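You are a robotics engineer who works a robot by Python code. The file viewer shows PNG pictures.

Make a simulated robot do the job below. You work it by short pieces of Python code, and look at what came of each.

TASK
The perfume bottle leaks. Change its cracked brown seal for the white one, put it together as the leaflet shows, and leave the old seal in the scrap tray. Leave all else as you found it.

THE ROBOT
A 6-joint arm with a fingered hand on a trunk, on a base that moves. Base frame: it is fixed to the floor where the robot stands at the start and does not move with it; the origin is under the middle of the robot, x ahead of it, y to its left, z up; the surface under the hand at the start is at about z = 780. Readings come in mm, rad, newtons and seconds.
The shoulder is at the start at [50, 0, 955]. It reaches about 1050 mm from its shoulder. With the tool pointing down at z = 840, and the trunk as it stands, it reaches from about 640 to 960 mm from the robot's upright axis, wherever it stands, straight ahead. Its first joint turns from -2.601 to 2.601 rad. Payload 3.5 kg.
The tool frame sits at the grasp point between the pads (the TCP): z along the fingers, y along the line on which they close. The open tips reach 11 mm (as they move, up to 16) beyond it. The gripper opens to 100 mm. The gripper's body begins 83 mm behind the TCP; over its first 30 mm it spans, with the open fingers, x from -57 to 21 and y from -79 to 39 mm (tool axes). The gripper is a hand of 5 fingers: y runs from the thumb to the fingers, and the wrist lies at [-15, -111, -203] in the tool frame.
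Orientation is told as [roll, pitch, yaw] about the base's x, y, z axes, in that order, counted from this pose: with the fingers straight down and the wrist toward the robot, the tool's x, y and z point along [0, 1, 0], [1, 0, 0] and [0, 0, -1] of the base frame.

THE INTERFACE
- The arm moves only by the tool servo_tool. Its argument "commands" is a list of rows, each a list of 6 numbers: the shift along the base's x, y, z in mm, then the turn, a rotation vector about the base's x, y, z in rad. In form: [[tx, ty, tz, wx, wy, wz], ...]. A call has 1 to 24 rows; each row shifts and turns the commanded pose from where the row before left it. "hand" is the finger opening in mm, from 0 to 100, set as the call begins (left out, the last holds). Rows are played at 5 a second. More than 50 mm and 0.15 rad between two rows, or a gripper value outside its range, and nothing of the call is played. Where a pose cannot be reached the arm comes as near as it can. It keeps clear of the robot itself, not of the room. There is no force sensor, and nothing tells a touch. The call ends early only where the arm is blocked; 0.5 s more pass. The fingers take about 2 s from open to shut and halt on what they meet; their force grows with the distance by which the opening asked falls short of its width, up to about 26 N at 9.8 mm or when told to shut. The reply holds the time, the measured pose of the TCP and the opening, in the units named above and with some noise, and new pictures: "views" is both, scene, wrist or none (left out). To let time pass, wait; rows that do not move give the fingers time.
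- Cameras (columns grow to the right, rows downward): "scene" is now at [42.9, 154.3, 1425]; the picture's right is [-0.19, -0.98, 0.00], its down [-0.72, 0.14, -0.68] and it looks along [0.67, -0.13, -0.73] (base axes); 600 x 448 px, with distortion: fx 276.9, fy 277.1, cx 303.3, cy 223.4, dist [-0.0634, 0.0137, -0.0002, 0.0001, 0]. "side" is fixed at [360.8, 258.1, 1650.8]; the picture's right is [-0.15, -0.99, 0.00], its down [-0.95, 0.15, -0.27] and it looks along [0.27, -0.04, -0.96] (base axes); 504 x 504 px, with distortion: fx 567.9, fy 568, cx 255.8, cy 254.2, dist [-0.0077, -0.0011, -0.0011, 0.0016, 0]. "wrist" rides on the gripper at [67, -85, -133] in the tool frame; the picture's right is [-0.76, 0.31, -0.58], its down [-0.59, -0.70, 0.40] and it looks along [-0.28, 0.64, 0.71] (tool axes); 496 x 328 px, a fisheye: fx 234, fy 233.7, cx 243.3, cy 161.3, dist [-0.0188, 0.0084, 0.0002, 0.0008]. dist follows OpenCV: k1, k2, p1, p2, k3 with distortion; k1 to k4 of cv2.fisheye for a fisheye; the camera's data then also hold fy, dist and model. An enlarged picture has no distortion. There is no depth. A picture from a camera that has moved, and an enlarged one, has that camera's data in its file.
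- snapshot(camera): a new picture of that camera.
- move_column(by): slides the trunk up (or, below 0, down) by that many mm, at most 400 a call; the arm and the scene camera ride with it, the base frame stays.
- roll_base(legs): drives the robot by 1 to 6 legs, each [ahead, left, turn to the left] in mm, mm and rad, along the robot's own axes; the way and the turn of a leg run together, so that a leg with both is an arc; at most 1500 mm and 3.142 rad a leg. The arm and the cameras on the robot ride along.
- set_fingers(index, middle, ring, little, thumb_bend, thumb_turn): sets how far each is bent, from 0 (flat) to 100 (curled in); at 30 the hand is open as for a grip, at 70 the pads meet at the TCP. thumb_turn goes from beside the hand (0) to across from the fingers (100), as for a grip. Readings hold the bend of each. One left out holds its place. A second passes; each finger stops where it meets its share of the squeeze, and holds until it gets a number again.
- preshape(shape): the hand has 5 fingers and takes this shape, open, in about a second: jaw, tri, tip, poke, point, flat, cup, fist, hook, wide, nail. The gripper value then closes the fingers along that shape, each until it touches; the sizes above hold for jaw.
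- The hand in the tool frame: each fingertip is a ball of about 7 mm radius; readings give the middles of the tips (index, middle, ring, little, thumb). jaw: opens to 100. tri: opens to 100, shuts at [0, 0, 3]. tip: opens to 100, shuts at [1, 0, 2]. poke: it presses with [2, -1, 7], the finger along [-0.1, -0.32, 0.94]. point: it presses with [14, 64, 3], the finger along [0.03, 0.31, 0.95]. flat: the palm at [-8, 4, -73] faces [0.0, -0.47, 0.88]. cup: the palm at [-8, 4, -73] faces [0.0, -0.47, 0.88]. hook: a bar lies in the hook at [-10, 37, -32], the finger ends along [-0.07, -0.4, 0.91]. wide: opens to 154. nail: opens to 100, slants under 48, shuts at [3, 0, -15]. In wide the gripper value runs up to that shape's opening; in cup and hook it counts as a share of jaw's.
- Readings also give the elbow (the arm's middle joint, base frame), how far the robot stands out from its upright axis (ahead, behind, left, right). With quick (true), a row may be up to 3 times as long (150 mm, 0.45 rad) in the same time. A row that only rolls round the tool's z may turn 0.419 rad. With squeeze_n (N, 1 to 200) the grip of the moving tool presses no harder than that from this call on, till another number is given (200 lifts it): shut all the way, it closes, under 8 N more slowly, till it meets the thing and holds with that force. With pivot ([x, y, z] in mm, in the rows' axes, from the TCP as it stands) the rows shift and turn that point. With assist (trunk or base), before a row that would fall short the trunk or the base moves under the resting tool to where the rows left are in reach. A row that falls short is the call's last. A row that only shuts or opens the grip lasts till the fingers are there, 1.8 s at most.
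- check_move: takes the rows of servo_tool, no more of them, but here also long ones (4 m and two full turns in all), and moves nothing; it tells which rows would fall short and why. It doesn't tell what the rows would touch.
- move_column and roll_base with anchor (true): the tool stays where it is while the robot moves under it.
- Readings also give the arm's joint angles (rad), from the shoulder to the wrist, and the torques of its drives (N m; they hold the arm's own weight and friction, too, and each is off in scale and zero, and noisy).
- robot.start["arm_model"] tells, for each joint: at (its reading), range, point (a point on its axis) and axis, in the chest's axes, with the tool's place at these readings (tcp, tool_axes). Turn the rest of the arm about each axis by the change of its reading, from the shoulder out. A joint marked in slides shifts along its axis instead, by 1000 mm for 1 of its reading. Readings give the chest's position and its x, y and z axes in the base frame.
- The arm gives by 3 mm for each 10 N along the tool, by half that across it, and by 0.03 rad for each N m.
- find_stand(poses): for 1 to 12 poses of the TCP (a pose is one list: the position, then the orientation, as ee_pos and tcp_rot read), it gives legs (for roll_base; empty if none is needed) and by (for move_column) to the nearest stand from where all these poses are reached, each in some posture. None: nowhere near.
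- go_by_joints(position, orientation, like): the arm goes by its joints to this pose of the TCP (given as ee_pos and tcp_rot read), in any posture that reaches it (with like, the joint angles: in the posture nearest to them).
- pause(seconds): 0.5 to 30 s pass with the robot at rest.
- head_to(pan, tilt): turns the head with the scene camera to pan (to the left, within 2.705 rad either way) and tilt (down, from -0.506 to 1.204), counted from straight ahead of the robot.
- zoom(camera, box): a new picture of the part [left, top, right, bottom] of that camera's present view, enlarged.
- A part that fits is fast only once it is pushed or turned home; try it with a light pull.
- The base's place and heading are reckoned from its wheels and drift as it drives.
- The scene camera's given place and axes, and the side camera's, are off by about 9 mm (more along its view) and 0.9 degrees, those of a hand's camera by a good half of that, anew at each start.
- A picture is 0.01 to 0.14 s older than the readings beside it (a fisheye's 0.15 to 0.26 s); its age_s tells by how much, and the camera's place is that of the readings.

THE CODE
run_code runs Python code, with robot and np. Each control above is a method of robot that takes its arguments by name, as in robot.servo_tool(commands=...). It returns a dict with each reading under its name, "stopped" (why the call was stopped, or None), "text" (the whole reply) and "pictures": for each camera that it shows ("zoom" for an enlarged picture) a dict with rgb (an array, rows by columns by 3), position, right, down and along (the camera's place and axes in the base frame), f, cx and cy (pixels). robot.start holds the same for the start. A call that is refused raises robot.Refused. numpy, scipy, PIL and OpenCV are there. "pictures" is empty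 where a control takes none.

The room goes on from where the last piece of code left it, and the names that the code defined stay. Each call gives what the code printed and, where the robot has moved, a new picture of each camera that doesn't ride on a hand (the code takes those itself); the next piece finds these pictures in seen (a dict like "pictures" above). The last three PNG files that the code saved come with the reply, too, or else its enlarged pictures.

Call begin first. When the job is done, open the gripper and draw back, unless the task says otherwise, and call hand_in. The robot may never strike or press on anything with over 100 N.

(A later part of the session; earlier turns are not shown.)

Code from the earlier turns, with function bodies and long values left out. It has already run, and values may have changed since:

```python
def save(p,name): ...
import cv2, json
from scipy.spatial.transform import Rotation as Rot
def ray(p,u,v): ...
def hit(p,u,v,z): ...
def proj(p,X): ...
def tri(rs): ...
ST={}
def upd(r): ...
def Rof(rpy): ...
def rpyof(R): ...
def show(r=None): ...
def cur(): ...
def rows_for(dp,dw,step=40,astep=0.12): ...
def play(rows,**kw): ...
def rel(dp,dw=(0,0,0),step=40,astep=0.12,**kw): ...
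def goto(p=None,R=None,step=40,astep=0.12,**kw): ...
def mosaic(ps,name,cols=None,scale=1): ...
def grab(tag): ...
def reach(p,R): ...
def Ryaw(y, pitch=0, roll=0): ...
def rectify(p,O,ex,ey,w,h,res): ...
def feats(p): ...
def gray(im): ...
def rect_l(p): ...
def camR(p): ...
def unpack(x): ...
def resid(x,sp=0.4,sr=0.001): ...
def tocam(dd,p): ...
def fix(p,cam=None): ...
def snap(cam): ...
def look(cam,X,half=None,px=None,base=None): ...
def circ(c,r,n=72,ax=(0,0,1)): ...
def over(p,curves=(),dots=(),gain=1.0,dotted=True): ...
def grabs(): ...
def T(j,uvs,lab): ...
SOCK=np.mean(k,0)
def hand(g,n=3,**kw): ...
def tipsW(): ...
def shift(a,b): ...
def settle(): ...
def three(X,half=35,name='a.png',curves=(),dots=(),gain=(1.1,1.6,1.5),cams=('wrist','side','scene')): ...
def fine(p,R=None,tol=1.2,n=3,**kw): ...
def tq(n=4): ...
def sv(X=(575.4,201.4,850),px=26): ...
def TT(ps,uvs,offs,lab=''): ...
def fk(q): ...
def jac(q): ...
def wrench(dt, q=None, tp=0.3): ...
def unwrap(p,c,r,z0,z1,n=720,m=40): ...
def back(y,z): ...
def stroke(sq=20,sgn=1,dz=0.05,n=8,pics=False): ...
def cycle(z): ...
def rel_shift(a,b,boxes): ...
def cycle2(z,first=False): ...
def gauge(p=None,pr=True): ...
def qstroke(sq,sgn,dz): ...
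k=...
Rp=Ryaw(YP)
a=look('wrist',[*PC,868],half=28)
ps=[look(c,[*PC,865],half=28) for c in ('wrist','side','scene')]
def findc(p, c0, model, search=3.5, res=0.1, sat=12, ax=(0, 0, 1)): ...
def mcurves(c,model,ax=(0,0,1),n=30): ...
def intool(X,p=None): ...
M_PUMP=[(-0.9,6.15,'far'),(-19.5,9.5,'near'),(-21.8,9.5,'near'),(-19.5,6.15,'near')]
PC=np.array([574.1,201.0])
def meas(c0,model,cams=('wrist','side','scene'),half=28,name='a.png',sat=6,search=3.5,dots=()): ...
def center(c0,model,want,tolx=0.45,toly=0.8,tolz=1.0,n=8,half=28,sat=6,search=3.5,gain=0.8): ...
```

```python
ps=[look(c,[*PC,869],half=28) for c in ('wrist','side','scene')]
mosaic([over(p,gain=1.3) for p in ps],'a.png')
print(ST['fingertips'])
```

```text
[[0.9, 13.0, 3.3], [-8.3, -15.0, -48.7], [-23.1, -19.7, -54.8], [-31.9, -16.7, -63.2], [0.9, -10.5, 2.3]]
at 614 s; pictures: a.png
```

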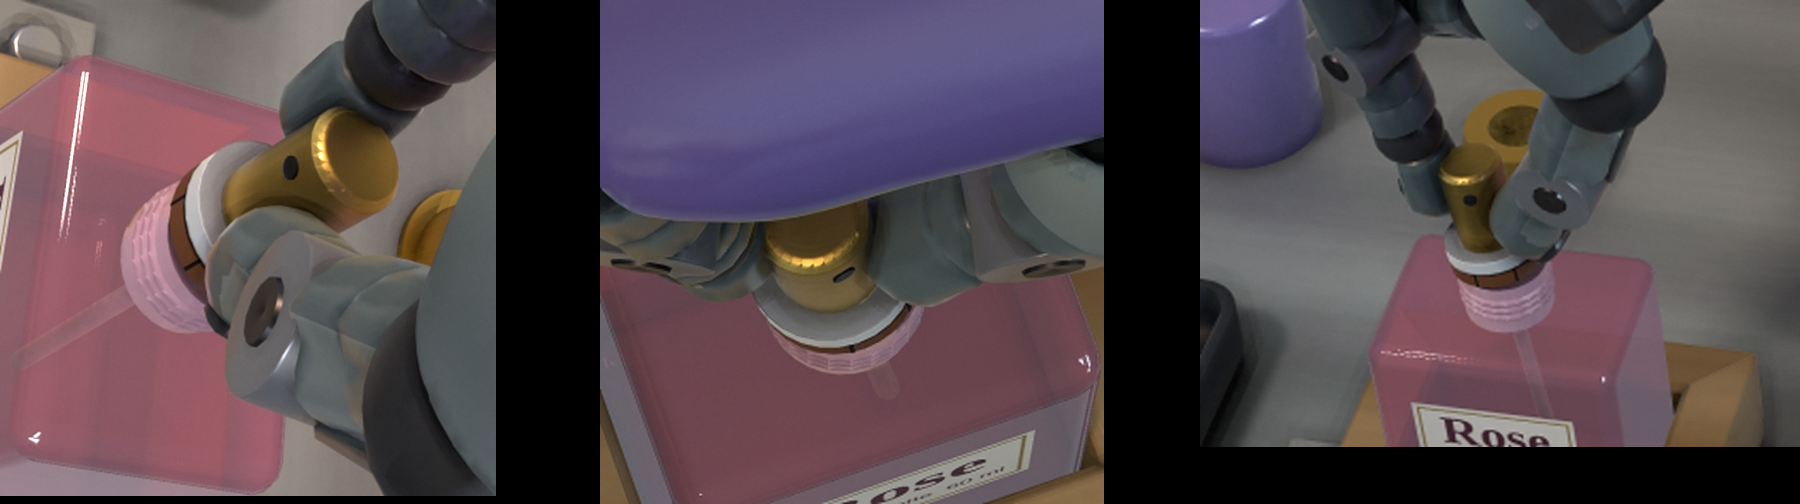

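```python
o3=[(0,0),(600,0),(1200,0)]
H=TT(ps,[(358,158),(817,222),(1469,162)],o3,'head'); E=TT(ps,[(18,361),(888,391),None],o3,'end')
print(intool(H),intool(E)); a=(E-H)/np.linalg.norm(E-H); print('axis tool',cur()[1].T@a, 'at contact',intool(H+a*(H[2]-(cur()[0][2]-3))))
hand(22,6); settle(); print(ST['ee_pos'],ST['fingertips'])
o=meas([*PC,884.3],M_PUMP,dots=list(tipsW()[[0,4]]))
```

```text
head [573.967 205.278 886.924] [0.97, 0.27, 0.75]
end [572.677 195.441 807.833] [0.31, 0.31]
[ 0.036  4.329 -9.824] [-0.118 -5.585 69.268]
axis tool [-0.002 -0.124  0.992] at contact [0.011 2.734 2.9  ]
[573.4, 201.2, 877.0] [[0.3, 17.9, 3.9], [-9.0, -11.9, -33.1], [-23.3, -15.8, -41.0], [-34.0, -16.6, -49.2], [0.0, -19.2, 2.9]]
wrist [575.1 201.9 884.3] 0.58 tool [-1.579  0.977 -7.295]
side [574.8 202.  884.3] 0.54 tool [-1.267  1.025 -7.296]
scene [574.9 202.7 884.3] 0.6 tool [-1.247  1.732 -7.296]
at 617 s; pictures: scene, side, a.png
```

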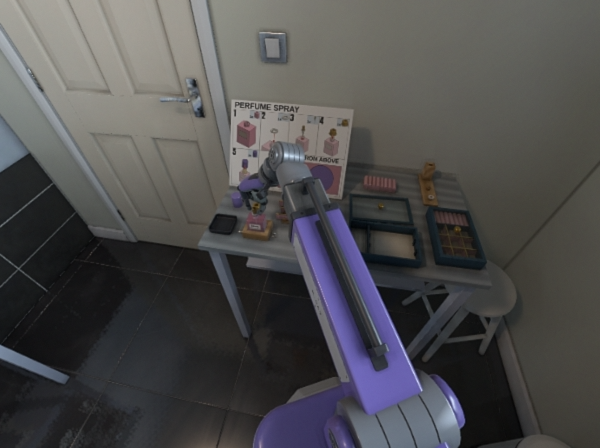

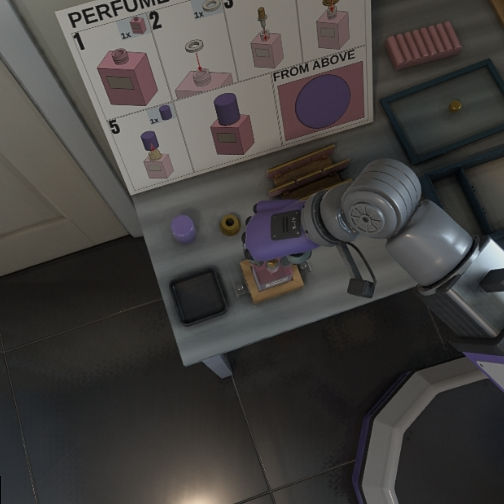

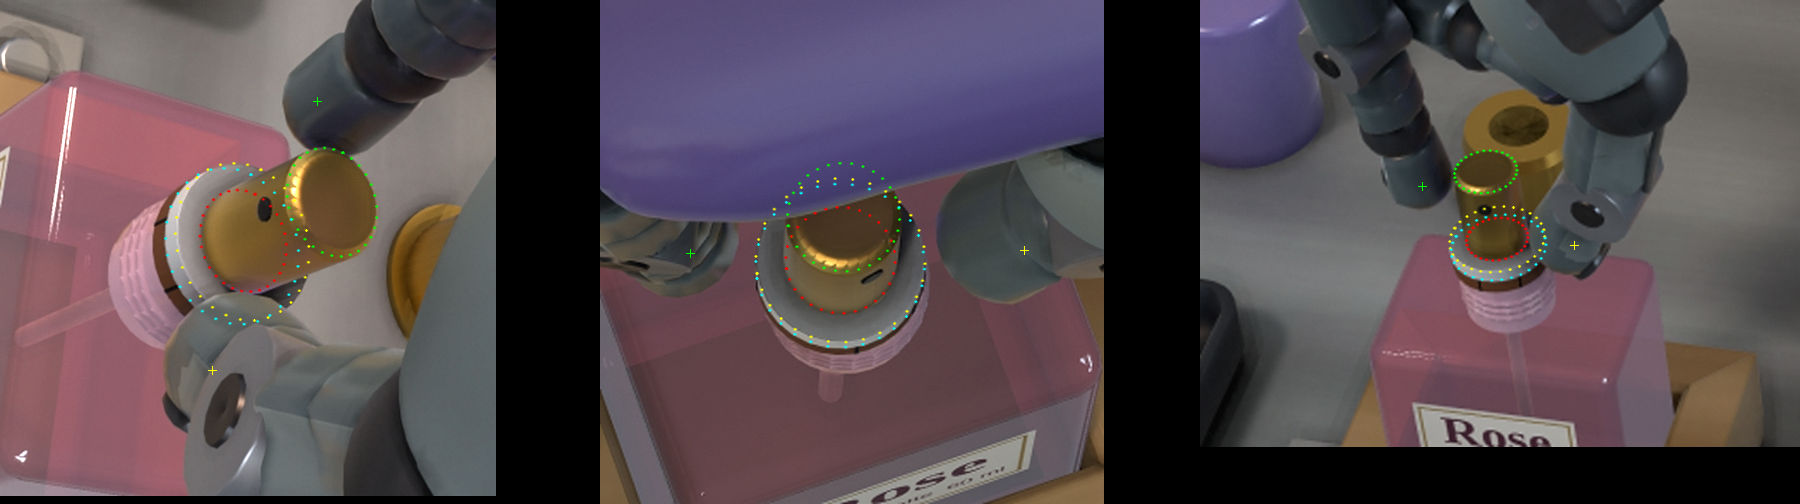

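```python
def center(c0,model,want,tolx=0.6,toly=1.0,tolz=1.3,n=10,half=28,sat=6,search=3.5,gain=0.5):
    c0=np.array(c0,float)
    for i in range(n):
        p=look('wrist',c0+[0,0,np.mean([m[0] for m in model])],half=half); X,s=findc(p,c0,model,sat=sat,search=search); e=intool(X)-want
        print(' ',ST['ee_pos'],X,round(s,2),'err',e)
        if abs(e[0])<tolx and abs(e[1])<toly and abs(e[2])<tolz: return True
        if i<n-1: rel(cur()[1]@e*gain); rel([0,0,0]); settle()
    print('not converged'); return False
PC=np.array([574.8,202.])
if center([*PC,884.3],M_PUMP,np.array([0.1,1.5,-6.5])):
    hand(0,12,squeeze_n=4); settle(); show(); print(ST['fingertips'],ST['bend'])
ps=[look(c,[*PC,866],half=30) for c in ('wrist','side','scene')]
mosaic([over(p,gain=1.3) for p in ps],'a.png')
```

```text
[573.4, 201.2, 877.0] [575.1 201.9 884.3] 0.59 err [-1.679 -0.523 -0.795]
  [575.5, 202.1, 879.9] [574.9 203.1 884.3] 0.55 err [ 0.647 -0.616  2.098]
  [574.7, 201.8, 877.9] [574.4 203.2 884.3] 0.59 err [ 0.413 -0.164  0.1  ]
t 623.2 pos [574.7, 201.6, 878.0] rot [-0.003, 0.0, 1.401] gap 15.0 stopped None
  q [-0.033, 1.813, 0.0, 0.052, 0.422, -1.321, -0.73] tq [0.51, 21.16, 0.84, 6.79, 0.87, 0.88, 0.14] trunk [-450.0, 260.0]
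[[0.5, 14.8, 2.3], [-7.6, -14.8, -43.6], [-23.0, -18.8, -50.9], [-31.8, -16.8, -58.3], [-0.5, -8.8, 2.6]] [64.0, 98.0, 99.0, 100.0, 69.0, 100.0]
at 623 s; pictures: scene, side, a.png
```

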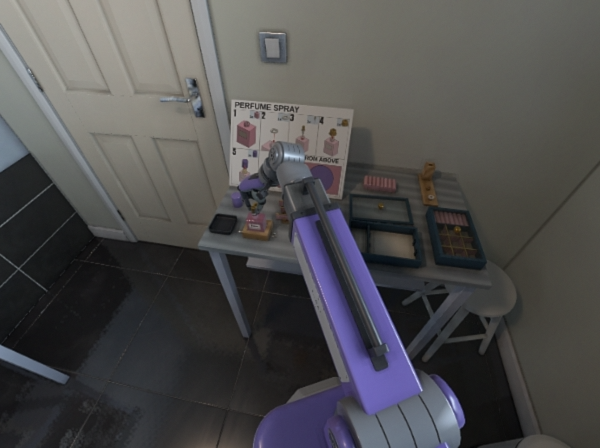

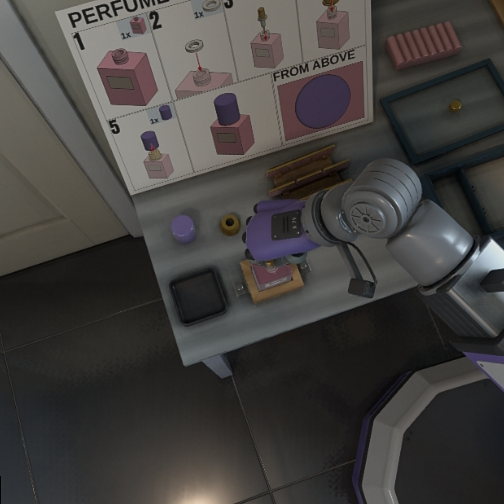

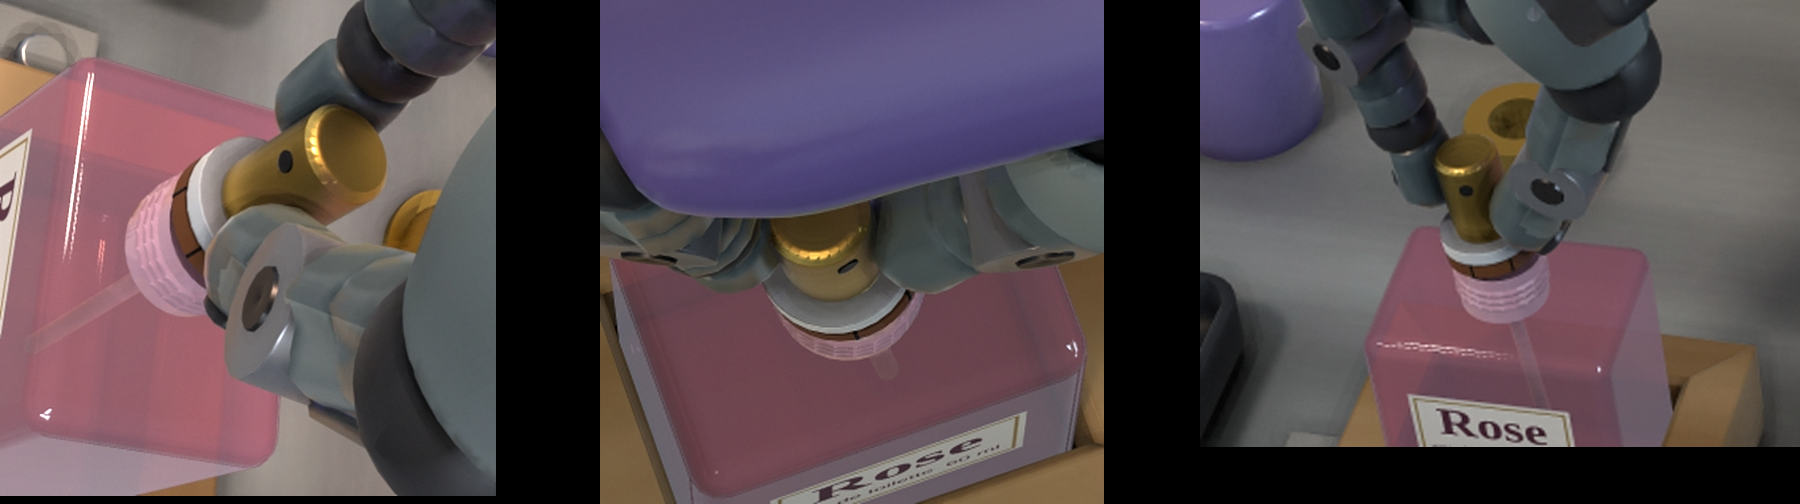

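```python
hand(22,6); settle()
if center([*PC,884.3],M_PUMP,np.array([0.1,-1.8,-6.5]),toly=0.8):
    hand(0,12,squeeze_n=4); settle(); show(); print(ST['fingertips'],ST['bend'])
ps=[look(c,[*PC,866],half=30) for c in ('wrist','side','scene')]
mosaic([over(p,gain=1.3) for p in ps],'a.png')
```

```text
[574.7, 201.8, 877.9] [574.8 203.6 884.3] 0.61 err [0.086 3.591 0.099]
  [575.1, 205.1, 877.9] [574.9 203.1 884.3] 0.58 err [-0.26  -0.205  0.1  ]
t 631.5 pos [575.1, 204.9, 878.0] rot [-0.003, 0.0, 1.401] gap 6.8 stopped None
  q [-0.037, 1.812, 0.0, 0.054, 0.421, -1.319, -0.726] tq [0.28, 21.26, 0.75, 6.14, 0.9, 0.87, 0.13] trunk [-450.0, 260.0]
[[0.3, 11.3, 2.9], [-8.4, -14.3, -42.3], [-23.2, -19.1, -50.2], [-31.9, -16.6, -58.0], [0.5, -12.2, 2.6]] [67.0, 98.0, 99.0, 100.0, 67.0, 100.0]
at 631 s; pictures: scene, side, a.png
```

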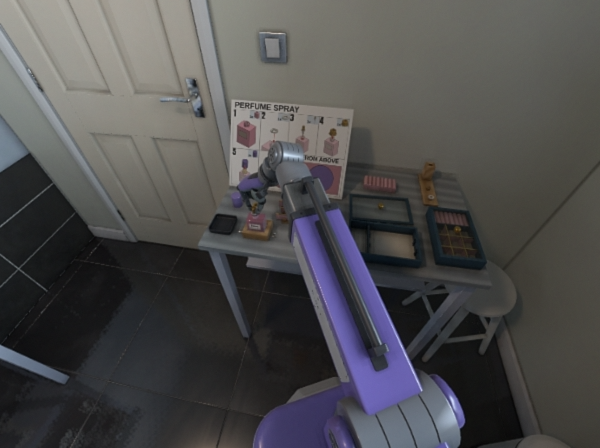

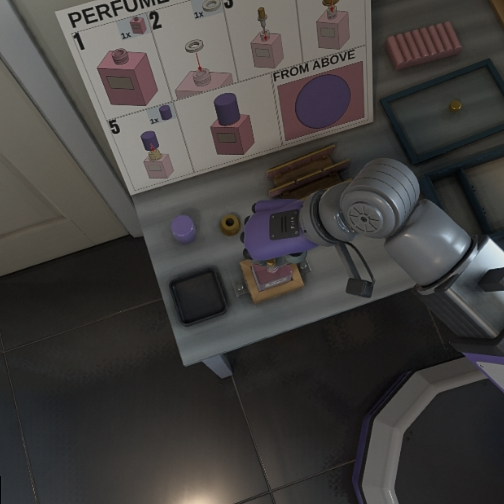

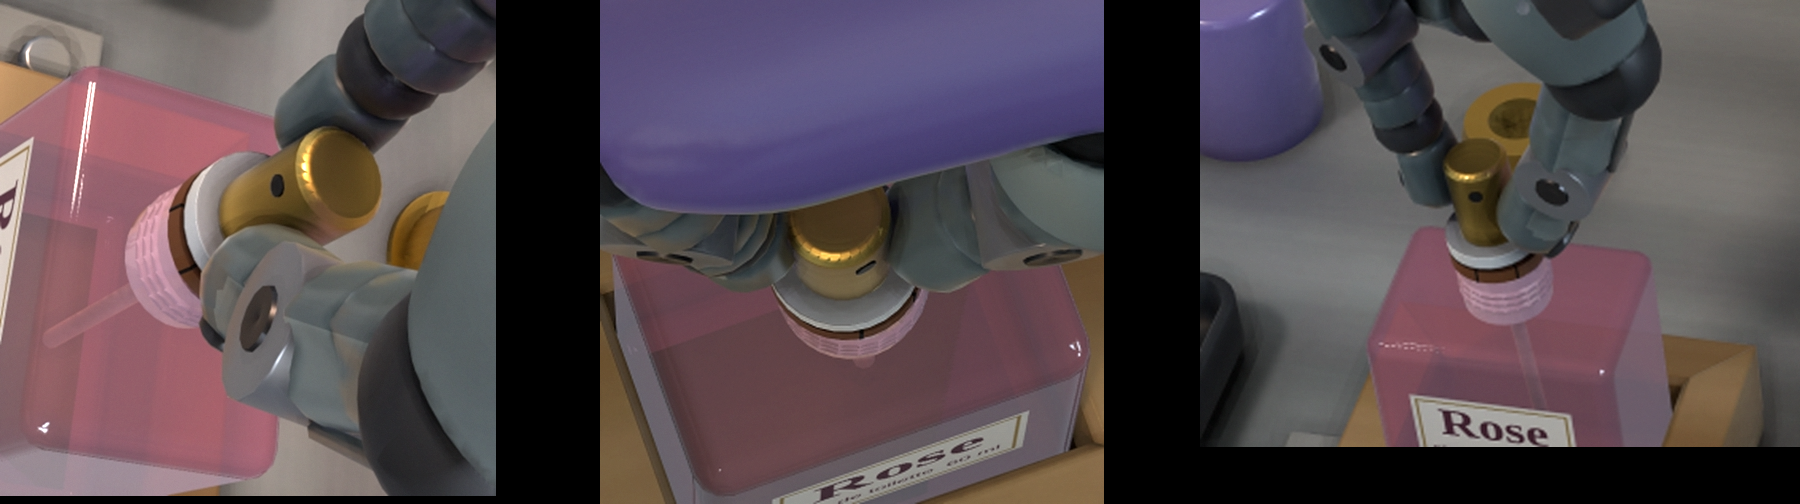

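```python
H=TT(ps,[(340,177),(840,217),(1475,157)],o3,'head'); E=TT(ps,[(53,338),(864,359),None],o3,'end')
print(intool(H),intool(E),np.linalg.norm(E-H)); a=(E-H)/np.linalg.norm(E-H); print('axis',a,'axis tool',cur()[1].T@a)
mosaic([over(p,mcurves(H,M_PUMP,-a)+[np.linspace(H,E,20)],gain=1.3) for p in ps],'a.png')
```

```text
head [573.981 204.06  885.669] [0.15, 0.08, 0.13]
end [575.735 199.278 806.104] [0.13, 0.13]
[ 0.938 -1.017 -7.672] [-1.36  -5.434 71.9  ] 79.72794802913253
axis [ 0.022 -0.06  -0.998] axis tool [-0.029 -0.055  0.998]
at 631 s; pictures: a.png
```

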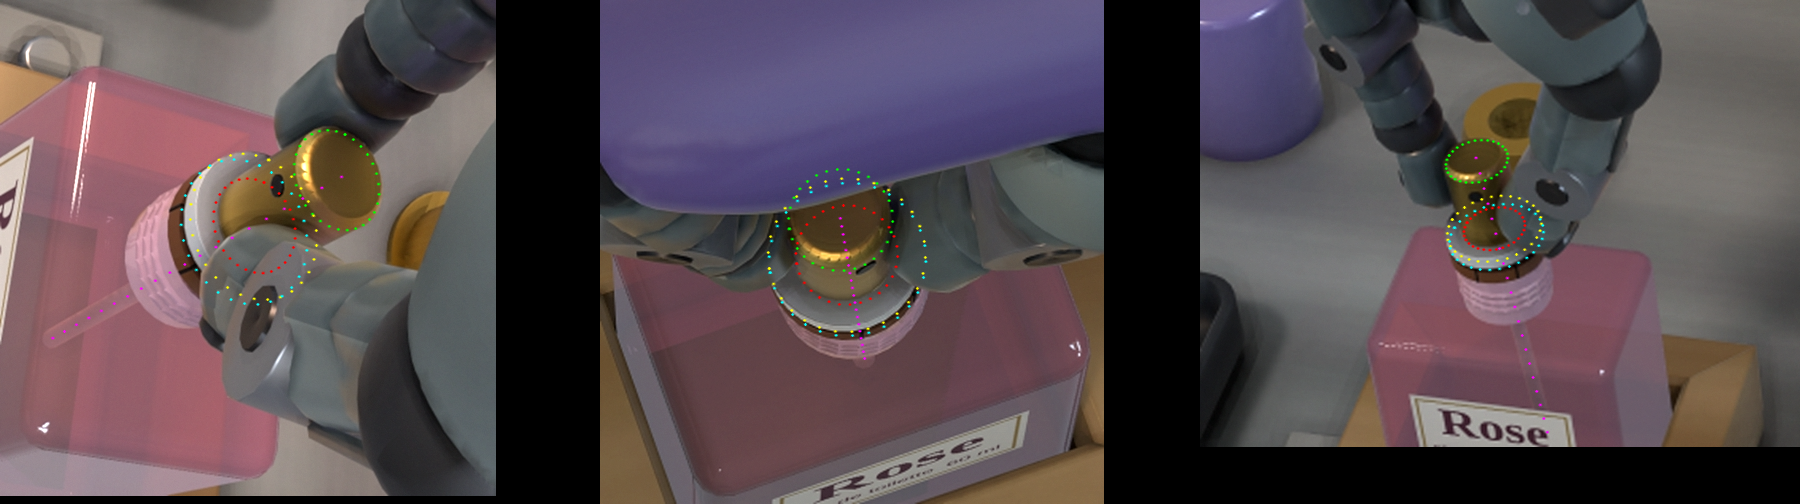

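```python
def rot_to(a,b=(0,0,-1)):
    b=np.array(b,float); v=np.cross(a,b); s=np.linalg.norm(v); return v/s*np.arcsin(s) if s>1e-9 else np.zeros(3)
def pivot(P,w,dp=(0,0,0),n=3):
    p,R=cur(); d=Rot.from_rotvec(w).apply(p-P)+P-p+np.array(dp,float)
    return play([list(map(float,np.r_[d/n,np.array(w)/n]))]*n)
pivot(np.array([574.5,202.3,860]),rot_to(a),[0,-0.4,3],n=4); settle(); show()
ims=[]
for dz in (0,6,10):
    if dz: rel([0,0,dz],step=2); settle()
    ims+=[look('wrist',[*PC,866],half=32),look('scene',[*PC,868],half=28)]
mosaic([over(p,gain=1.3) for p in ims[0::2]+ims[1::2]],'a.png',cols=3)
```

```text
t 633.2 pos [575.4, 202.0, 881.9] rot [0.037, -0.053, 1.4] gap 6.6 stopped None
  q [-0.007, 1.806, 0.0, 0.049, 0.497, -1.307, -0.747] tq [0.6, 21.17, 0.84, 6.06, 0.92, 0.77, 0.12] trunk [-450.0, 260.0]
at 637 s; pictures: scene, side, a.png
```

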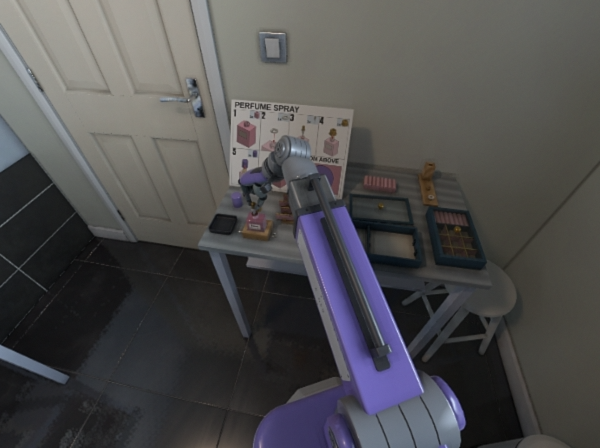

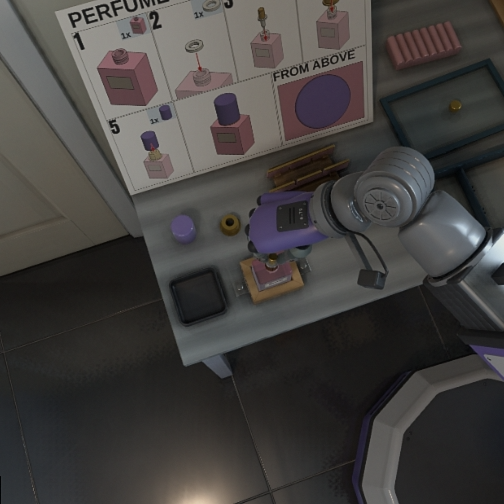

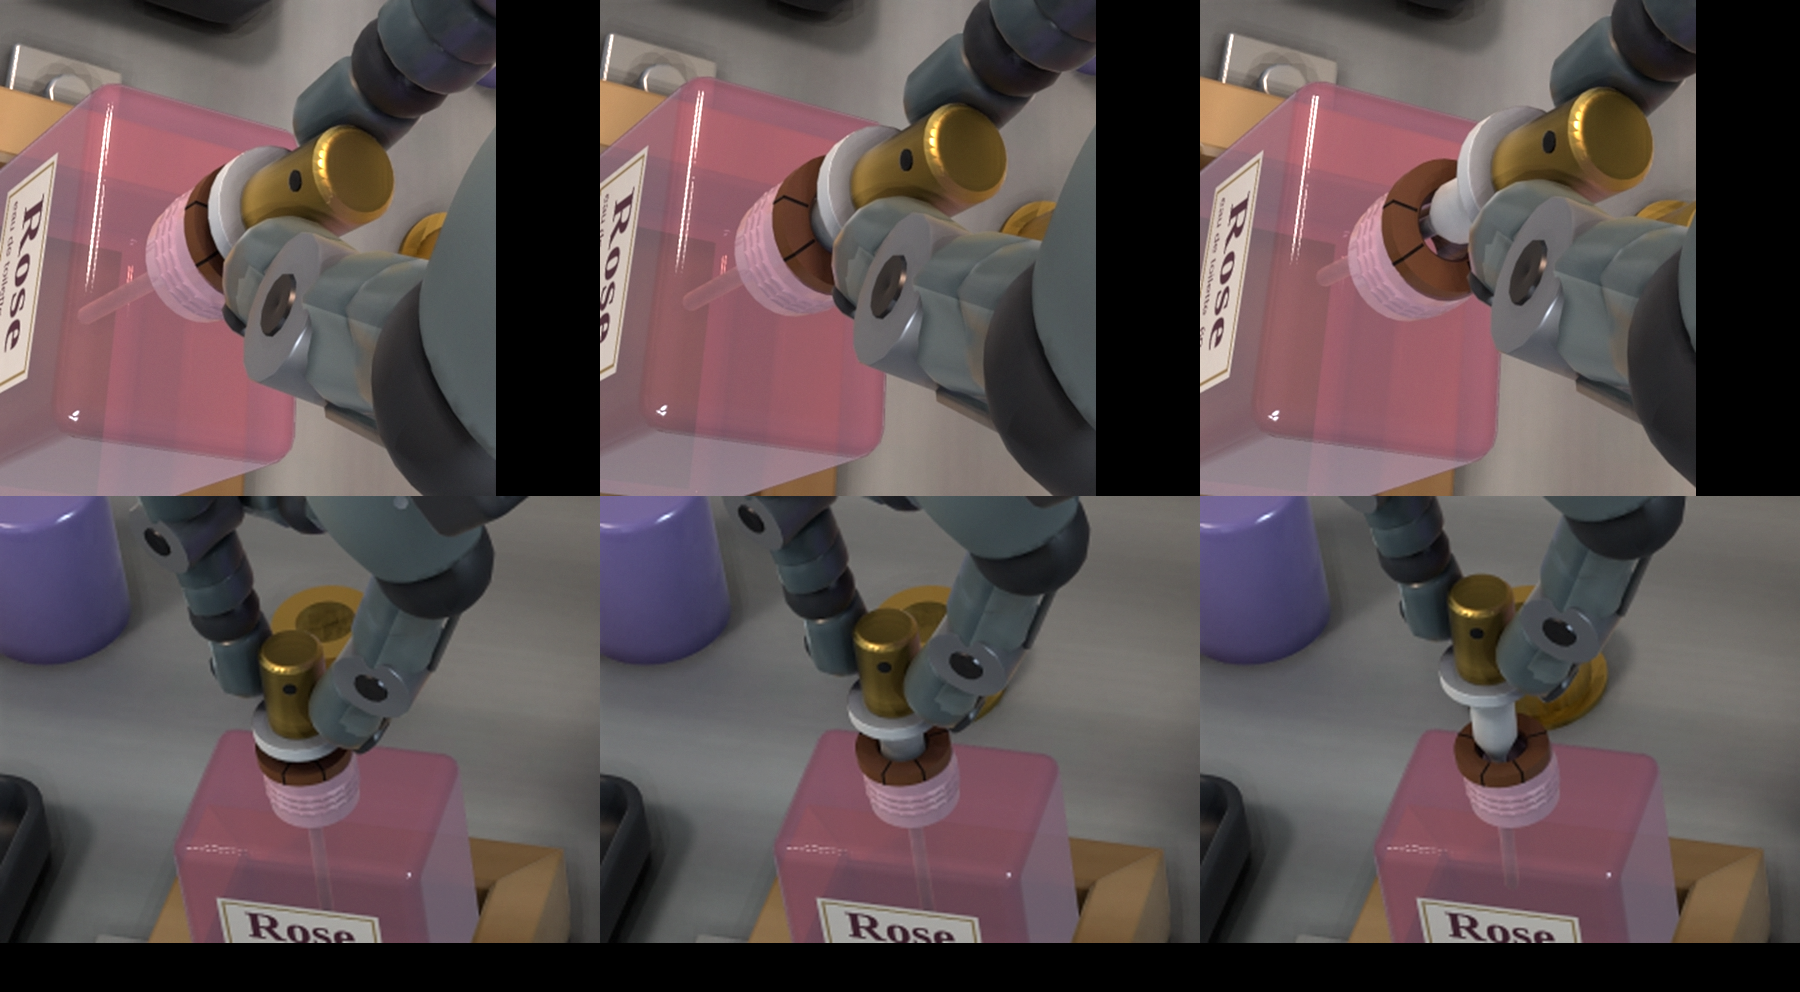

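```python
rel([0,-1.2,20],step=4); settle(); a1=look('scene',[*PC,880],half=40)
rel([0,0,32],step=5); settle(); show()
p,R=cur()
ps=[look('wrist',p+[0,0,-30],half=40),look('side',p+[0,0,-30],half=30),look('scene',p+[0,0,-35],half=50)]
mosaic([over(q,gain=1.3) for q in ps+[a1]],'a.png',cols=3)
```

```text
t 640.9 pos [575.5, 200.7, 949.4] rot [0.037, -0.055, 1.401] gap 6.7 stopped None
  q [-0.005, 1.927, 0.0, 0.068, 0.487, -1.414, -0.691] tq [0.55, 21.26, 0.8, 9.23, 0.86, 0.84, 0.12] trunk [-450.0, 260.0]
at 641 s; pictures: scene, side, a.png
```

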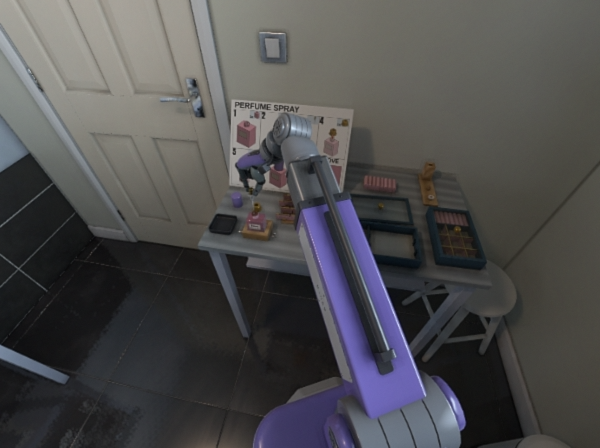

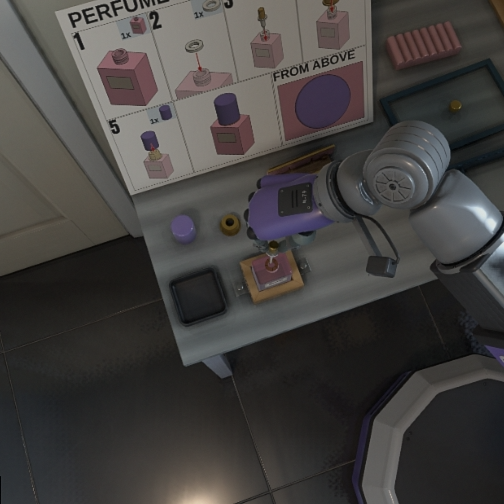

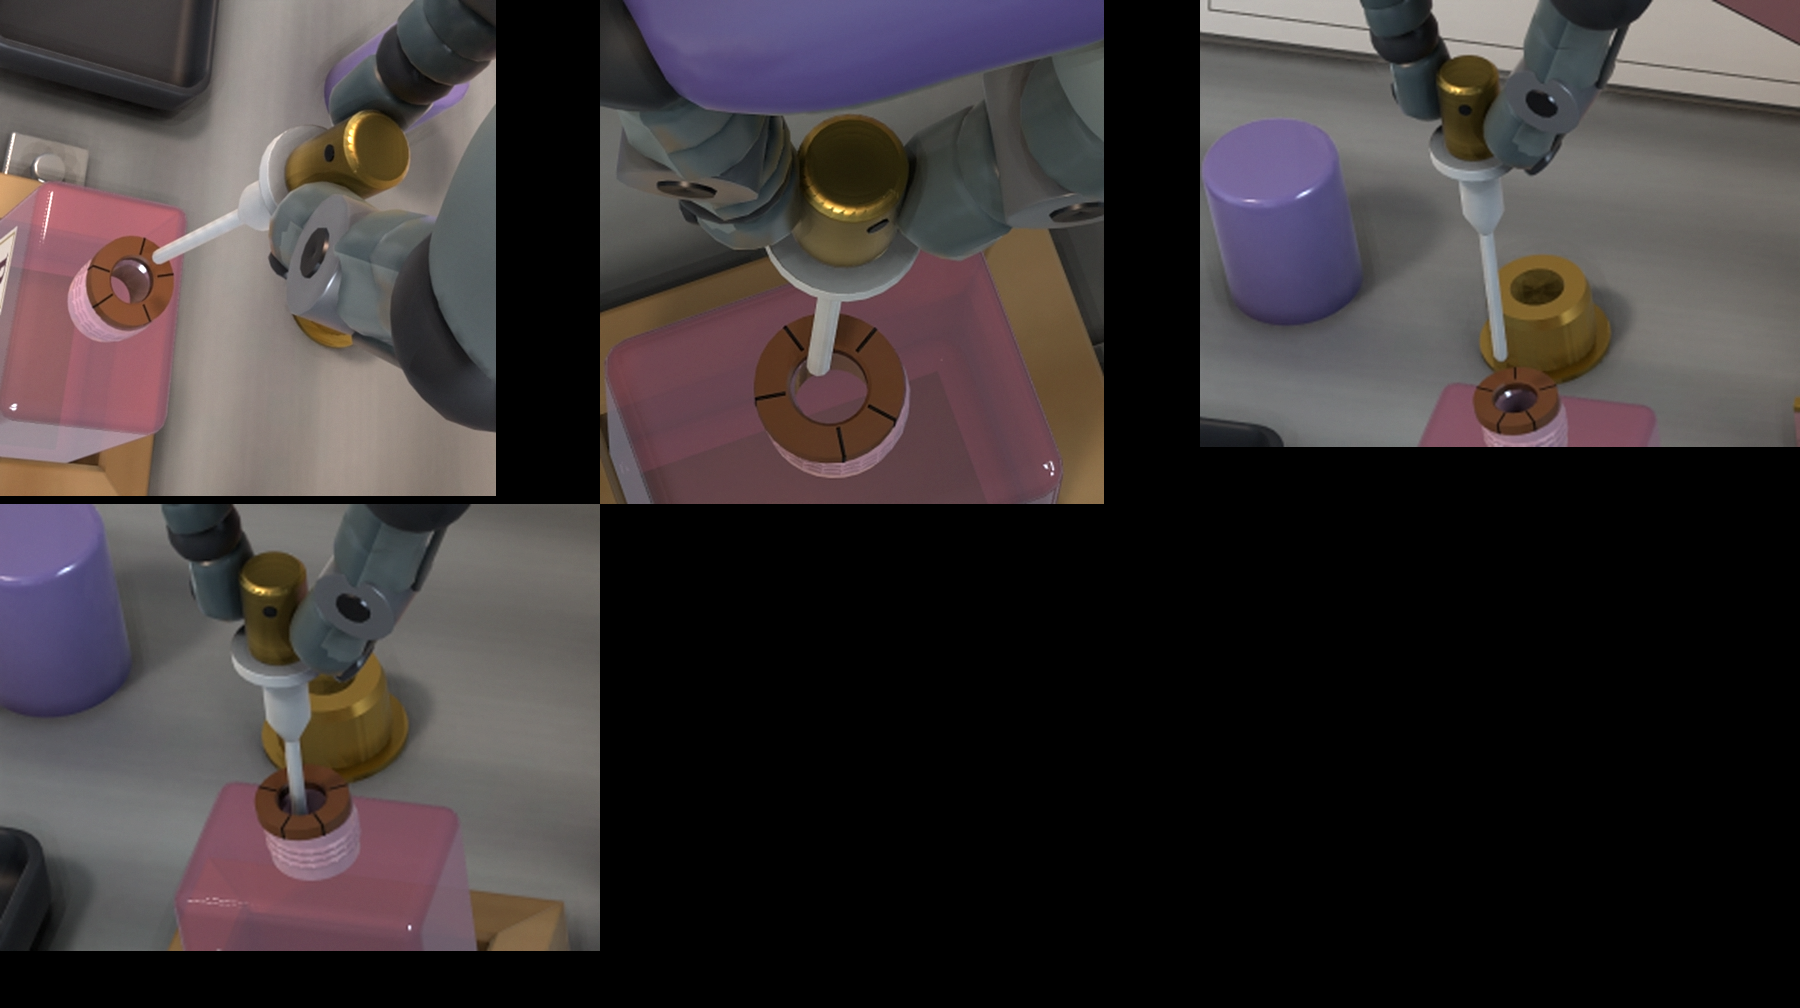

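```python
H=TT(ps,[(378,149),(854,163),(1468,73)],o3,'head'); E=TT(ps,[(159,258),(819,367),(1501,356)],o3,'end'); SC=TT(ps,[(130,282),(830,387),(1516,396)],o3,'seal')
Ht,Et=intool(H),intool(E); at=(Et-Ht)/np.linalg.norm(Et-Ht); print(Ht,Et,at,np.linalg.norm(E-H))
def Rvert(yaw,at):
    R=Ryaw(yaw); return Rot.from_rotvec(rot_to(R@at)).as_matrix()@R
def tcp_for(X,Xt,R): return np.array(X,float)-R@Xt
Rs=Rvert(0.35,at)
tg=tcp_for([SOCK[0],SOCK[1],885],Et,Rs); print(tg,reach(tg,Rs)[1]); print(reach(tg-[0,0,95],Rs)[1])
```

```text
head [575.026 201.852 956.545] [0.65, 0.6, 0.49]
end [573.609 204.912 875.992] [0.83, 0.37, 0.52]
seal [573.778 203.023 863.572] [0.44, 0.16, 0.32]
[ 0.923  1.446 -7.047] [-0.145 -0.209 73.552] [-0.013 -0.021  1.   ] 80.62350198703781
[1039.26  -291.911  958.537] every row is in reach
fingertips at the last pose, as now bent (base frame): [[1048.0, -287.0, 956.0], [1026.0, -305.0, 1002.0], [1027.0, -320.0, 1009.0], [1032.0, -328.0, 1016.0], [1027.0, -296.0, 956.0]]
every row is in reach
fingertips at the last pose, as now bent (base frame): [[1048.0, -287.0, 861.0], [1026.0, -305.0, 907.0], [1027.0, -320.0, 914.0], [1032.0, -328.0, 921.0], [1027.0, -296.0, 861.0]]
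at 641 s; pictures: scene, side
```

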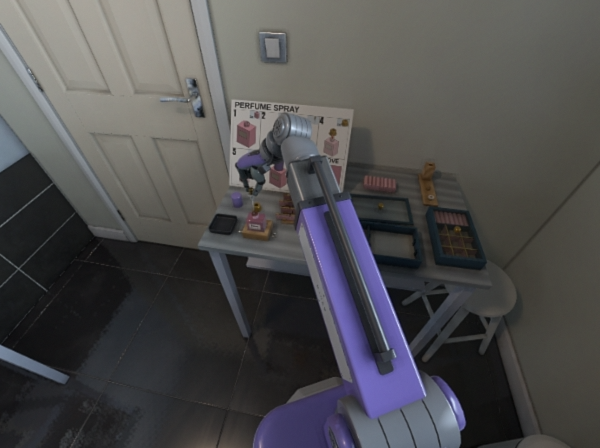

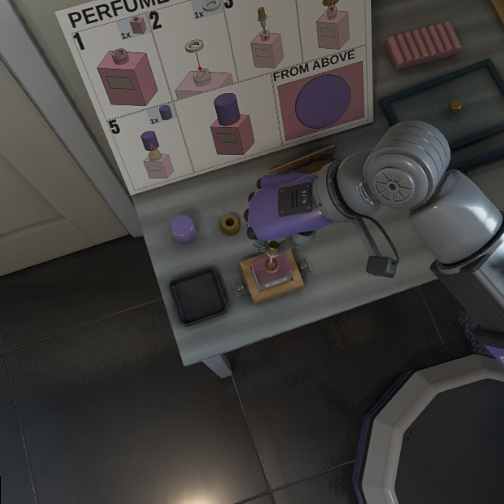

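```python
rel([0,0,25],step=10)
goto([760,-140,985],Rvert(0.6,at),step=22,astep=0.07)
goto(tg+[-25,-4,10],Rs,step=22,astep=0.07); goto(tg,Rs,step=8); settle(); show()
p,R=cur()
ps=[look('wrist',p+[0,0,-45],half=55),look('scene',p+[0,0,-55],half=70)]
mosaic([over(q,[np.linspace(p+R@Ht,p+R@Et,12),k if False else np.array([SOCK])],gain=g) for q,g in zip(ps,(1.5,2.0))],'a.png',cols=2)
```

```text
t 652.6 pos [1038.5, -290.3, 960.4] rot [0.018, -0.024, 0.345] gap 6.5 stopped None
  q [0.787, 1.829, 0.0, 0.325, 0.326, -1.243, -0.496] tq [0.66, 31.69, 0.79, 6.43, 0.65, 0.94, 0.13] trunk [-450.0, 260.0]
at 653 s; pictures: scene, side, a.png
```

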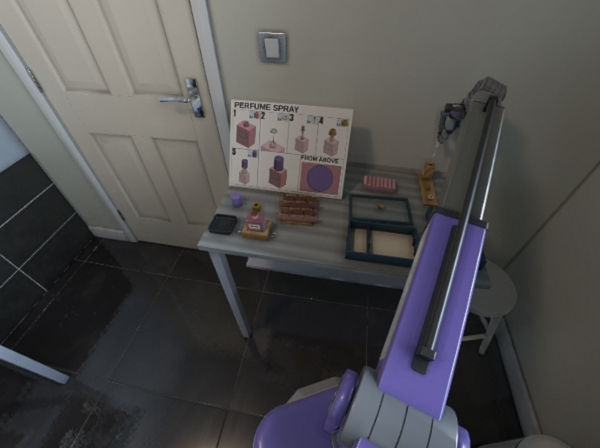

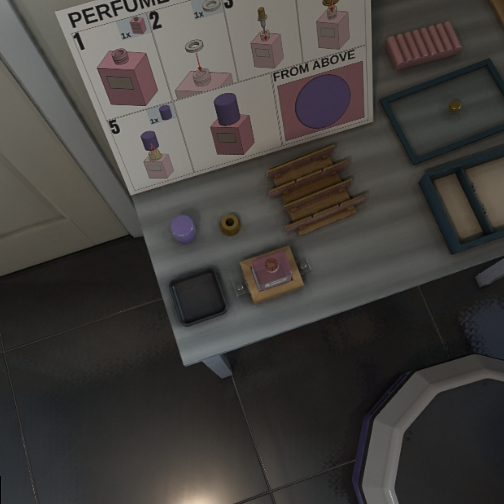

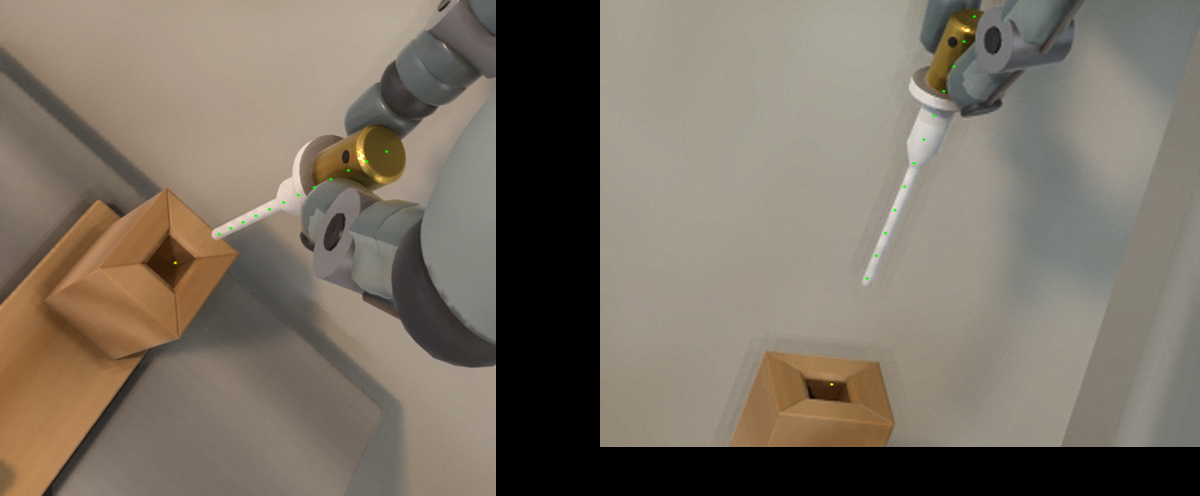

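```python
o2=[(0,0),(600,0)]
K=[TT(ps,u,o2) for u in ([(167,188),(767,351)],[(238,253),(879,363)],[(178,339),(894,424)],[(102,266),(777,414)])]
S2=np.mean(K,0); E=TT(ps,[(216,235),(866,281)],o2,'end'); H=TT(ps,[(382,152),(972,18)],o2,'head'); print(S2,SOCK,intool(E),intool(H))
d=S2-E; rel([d[0],d[1],d[2]+6],step=6); settle(); show()
p,R=cur()
ps=[look('wrist',S2+[0,0,10],half=35),look('scene',S2+[0,0,10],half=45)]
mosaic([over(q,[np.linspace(p+R@Ht,p+R@Et,12),np.array([S2])],gain=g) for q,g in zip(ps,(1.5,2.0))],'a.png',cols=2)
```

```text
[1053.642 -272.223  850.184] [0.47, 0.47]
 [1058.844 -303.48   849.729] [0.65, 0.65]
 [1027.043 -308.36   850.21 ] [0.24, 0.24]
 [1024.006 -277.063  848.331] [0.05, 0.05]
end [1039.023 -288.647  886.169] [0.12, 0.12]
head [1038.613 -288.688  967.274] [0.03, 0.03]
[1040.884 -290.282  849.614] [1040.198 -290.685  851.406] [ 0.042 -0.731 74.247] [ 1.602  0.816 -6.829]
t 654.7 pos [1040.3, -292.7, 928.4] rot [0.018, -0.024, 0.345] gap 6.5 stopped None
  q [0.787, 1.792, 0.0, 0.318, 0.332, -1.208, -0.51] tq [0.55, 31.79, 0.77, 5.87, 0.65, 0.87, 0.11] trunk [-450.0, 260.0]
at 655 s; pictures: scene, side, a.png
```

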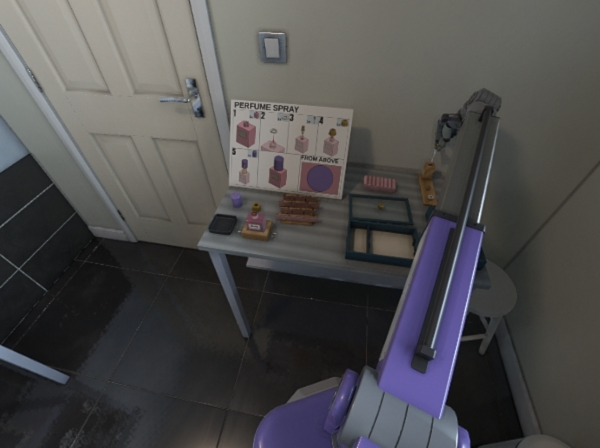

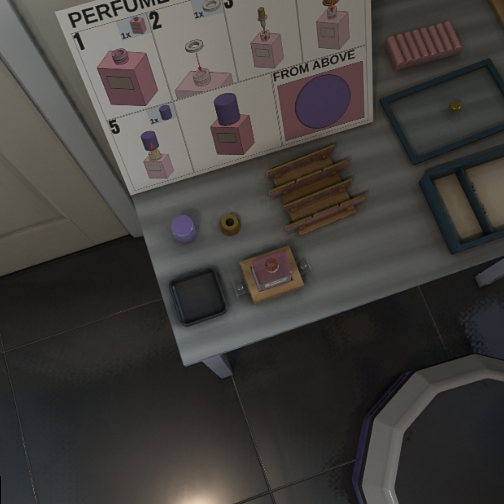

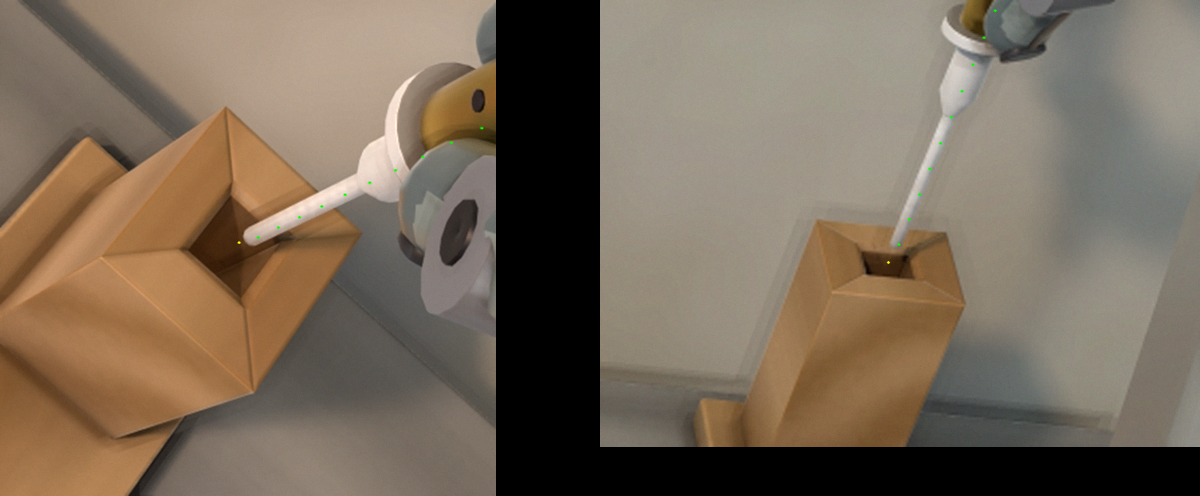

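```python
rel([0,0.5,-40],step=4); settle(); show()
p,R=cur()
ps=[look('wrist',S2+[0,0,10],half=30),look('scene',S2+[0,0,10],half=45)]
mosaic([over(q,[np.linspace(p+R@Ht,p+R@Et,12),np.array([S2])],gain=g) for q,g in zip(ps,(1.5,2.0))],'a.png',cols=2)
```

```text
t 657.6 pos [1037.6, -292.0, 889.1] rot [0.018, -0.024, 0.345] gap 6.5 stopped None
  q [0.789, 1.745, 0.0, 0.309, 0.339, -1.162, -0.529] tq [0.6, 32.41, 0.79, 4.36, 0.65, 0.9, 0.13] trunk [-450.0, 260.0]
at 658 s; pictures: scene, side, a.png
```

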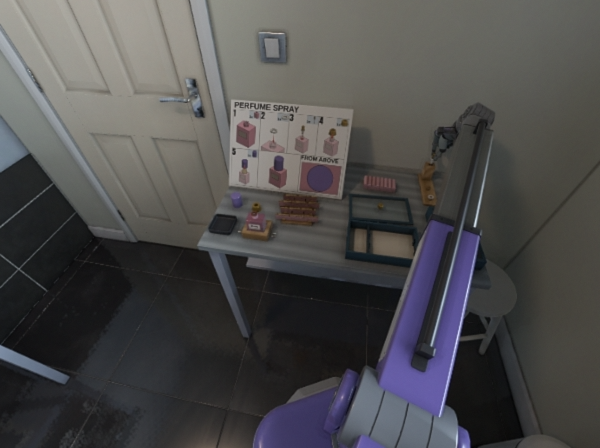

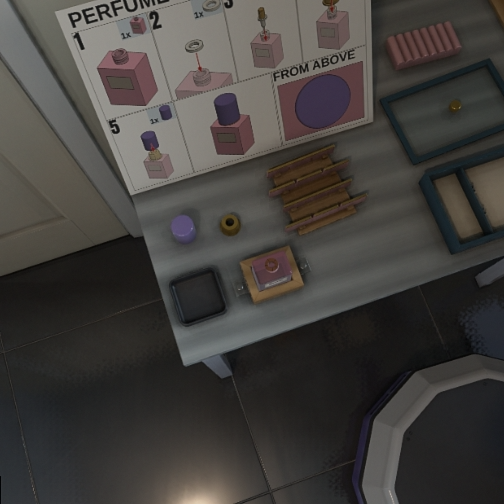

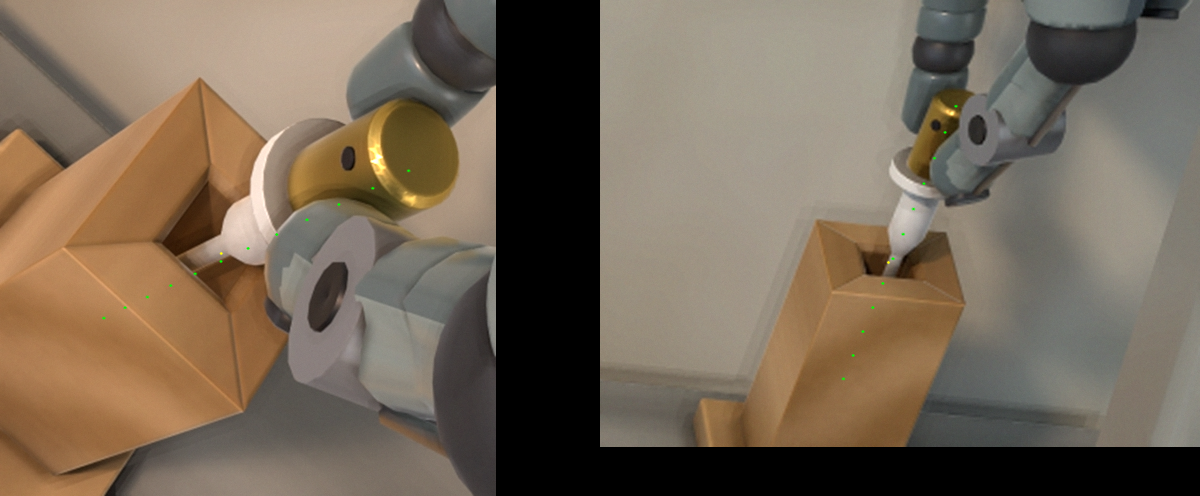

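```python
rel([1.5,0.8,-2]); rel([0,0,-14],step=2); t1=tq(2); show()
a1=[look('wrist',S2+[0,0,10],half=30),look('scene',S2+[0,0,10],half=45)]
for i in range(4):
    rel([0,0,-1.7]); t=tq(2); w=wrench(t-t1); print(ST['ee_pos'],w[:3])
    if w[2]<-1.0: break
ps=[look('wrist',S2+[0,0,10],half=30),look('scene',S2+[0,0,10],half=45)]
mosaic([over(q,gain=g) for q,g in zip(a1+ps,(1.5,2.0)*2)],'a.png',cols=2)
```

```text
t 661.0 pos [1042.4, -290.7, 872.0] rot [0.018, -0.024, 0.345] gap 6.5 stopped None
  q [0.787, 1.723, 0.0, 0.309, 0.34, -1.141, -0.534] tq [0.59, 31.94, 0.85, 3.66, 0.68, 0.91, 0.11] trunk [-450.0, 260.0]
[1042.4, -291.5, 872.0] [ 0.19   0.037 -0.111]
[1042.1, -290.4, 870.3] [-0.149 -0.145 -0.163]
[1041.5, -290.6, 867.9] [-0.101  0.014 -0.248]
[1041.3, -291.0, 867.3] [-0.242 -0.035 -0.135]
at 667 s; pictures: scene, side, a.png
```

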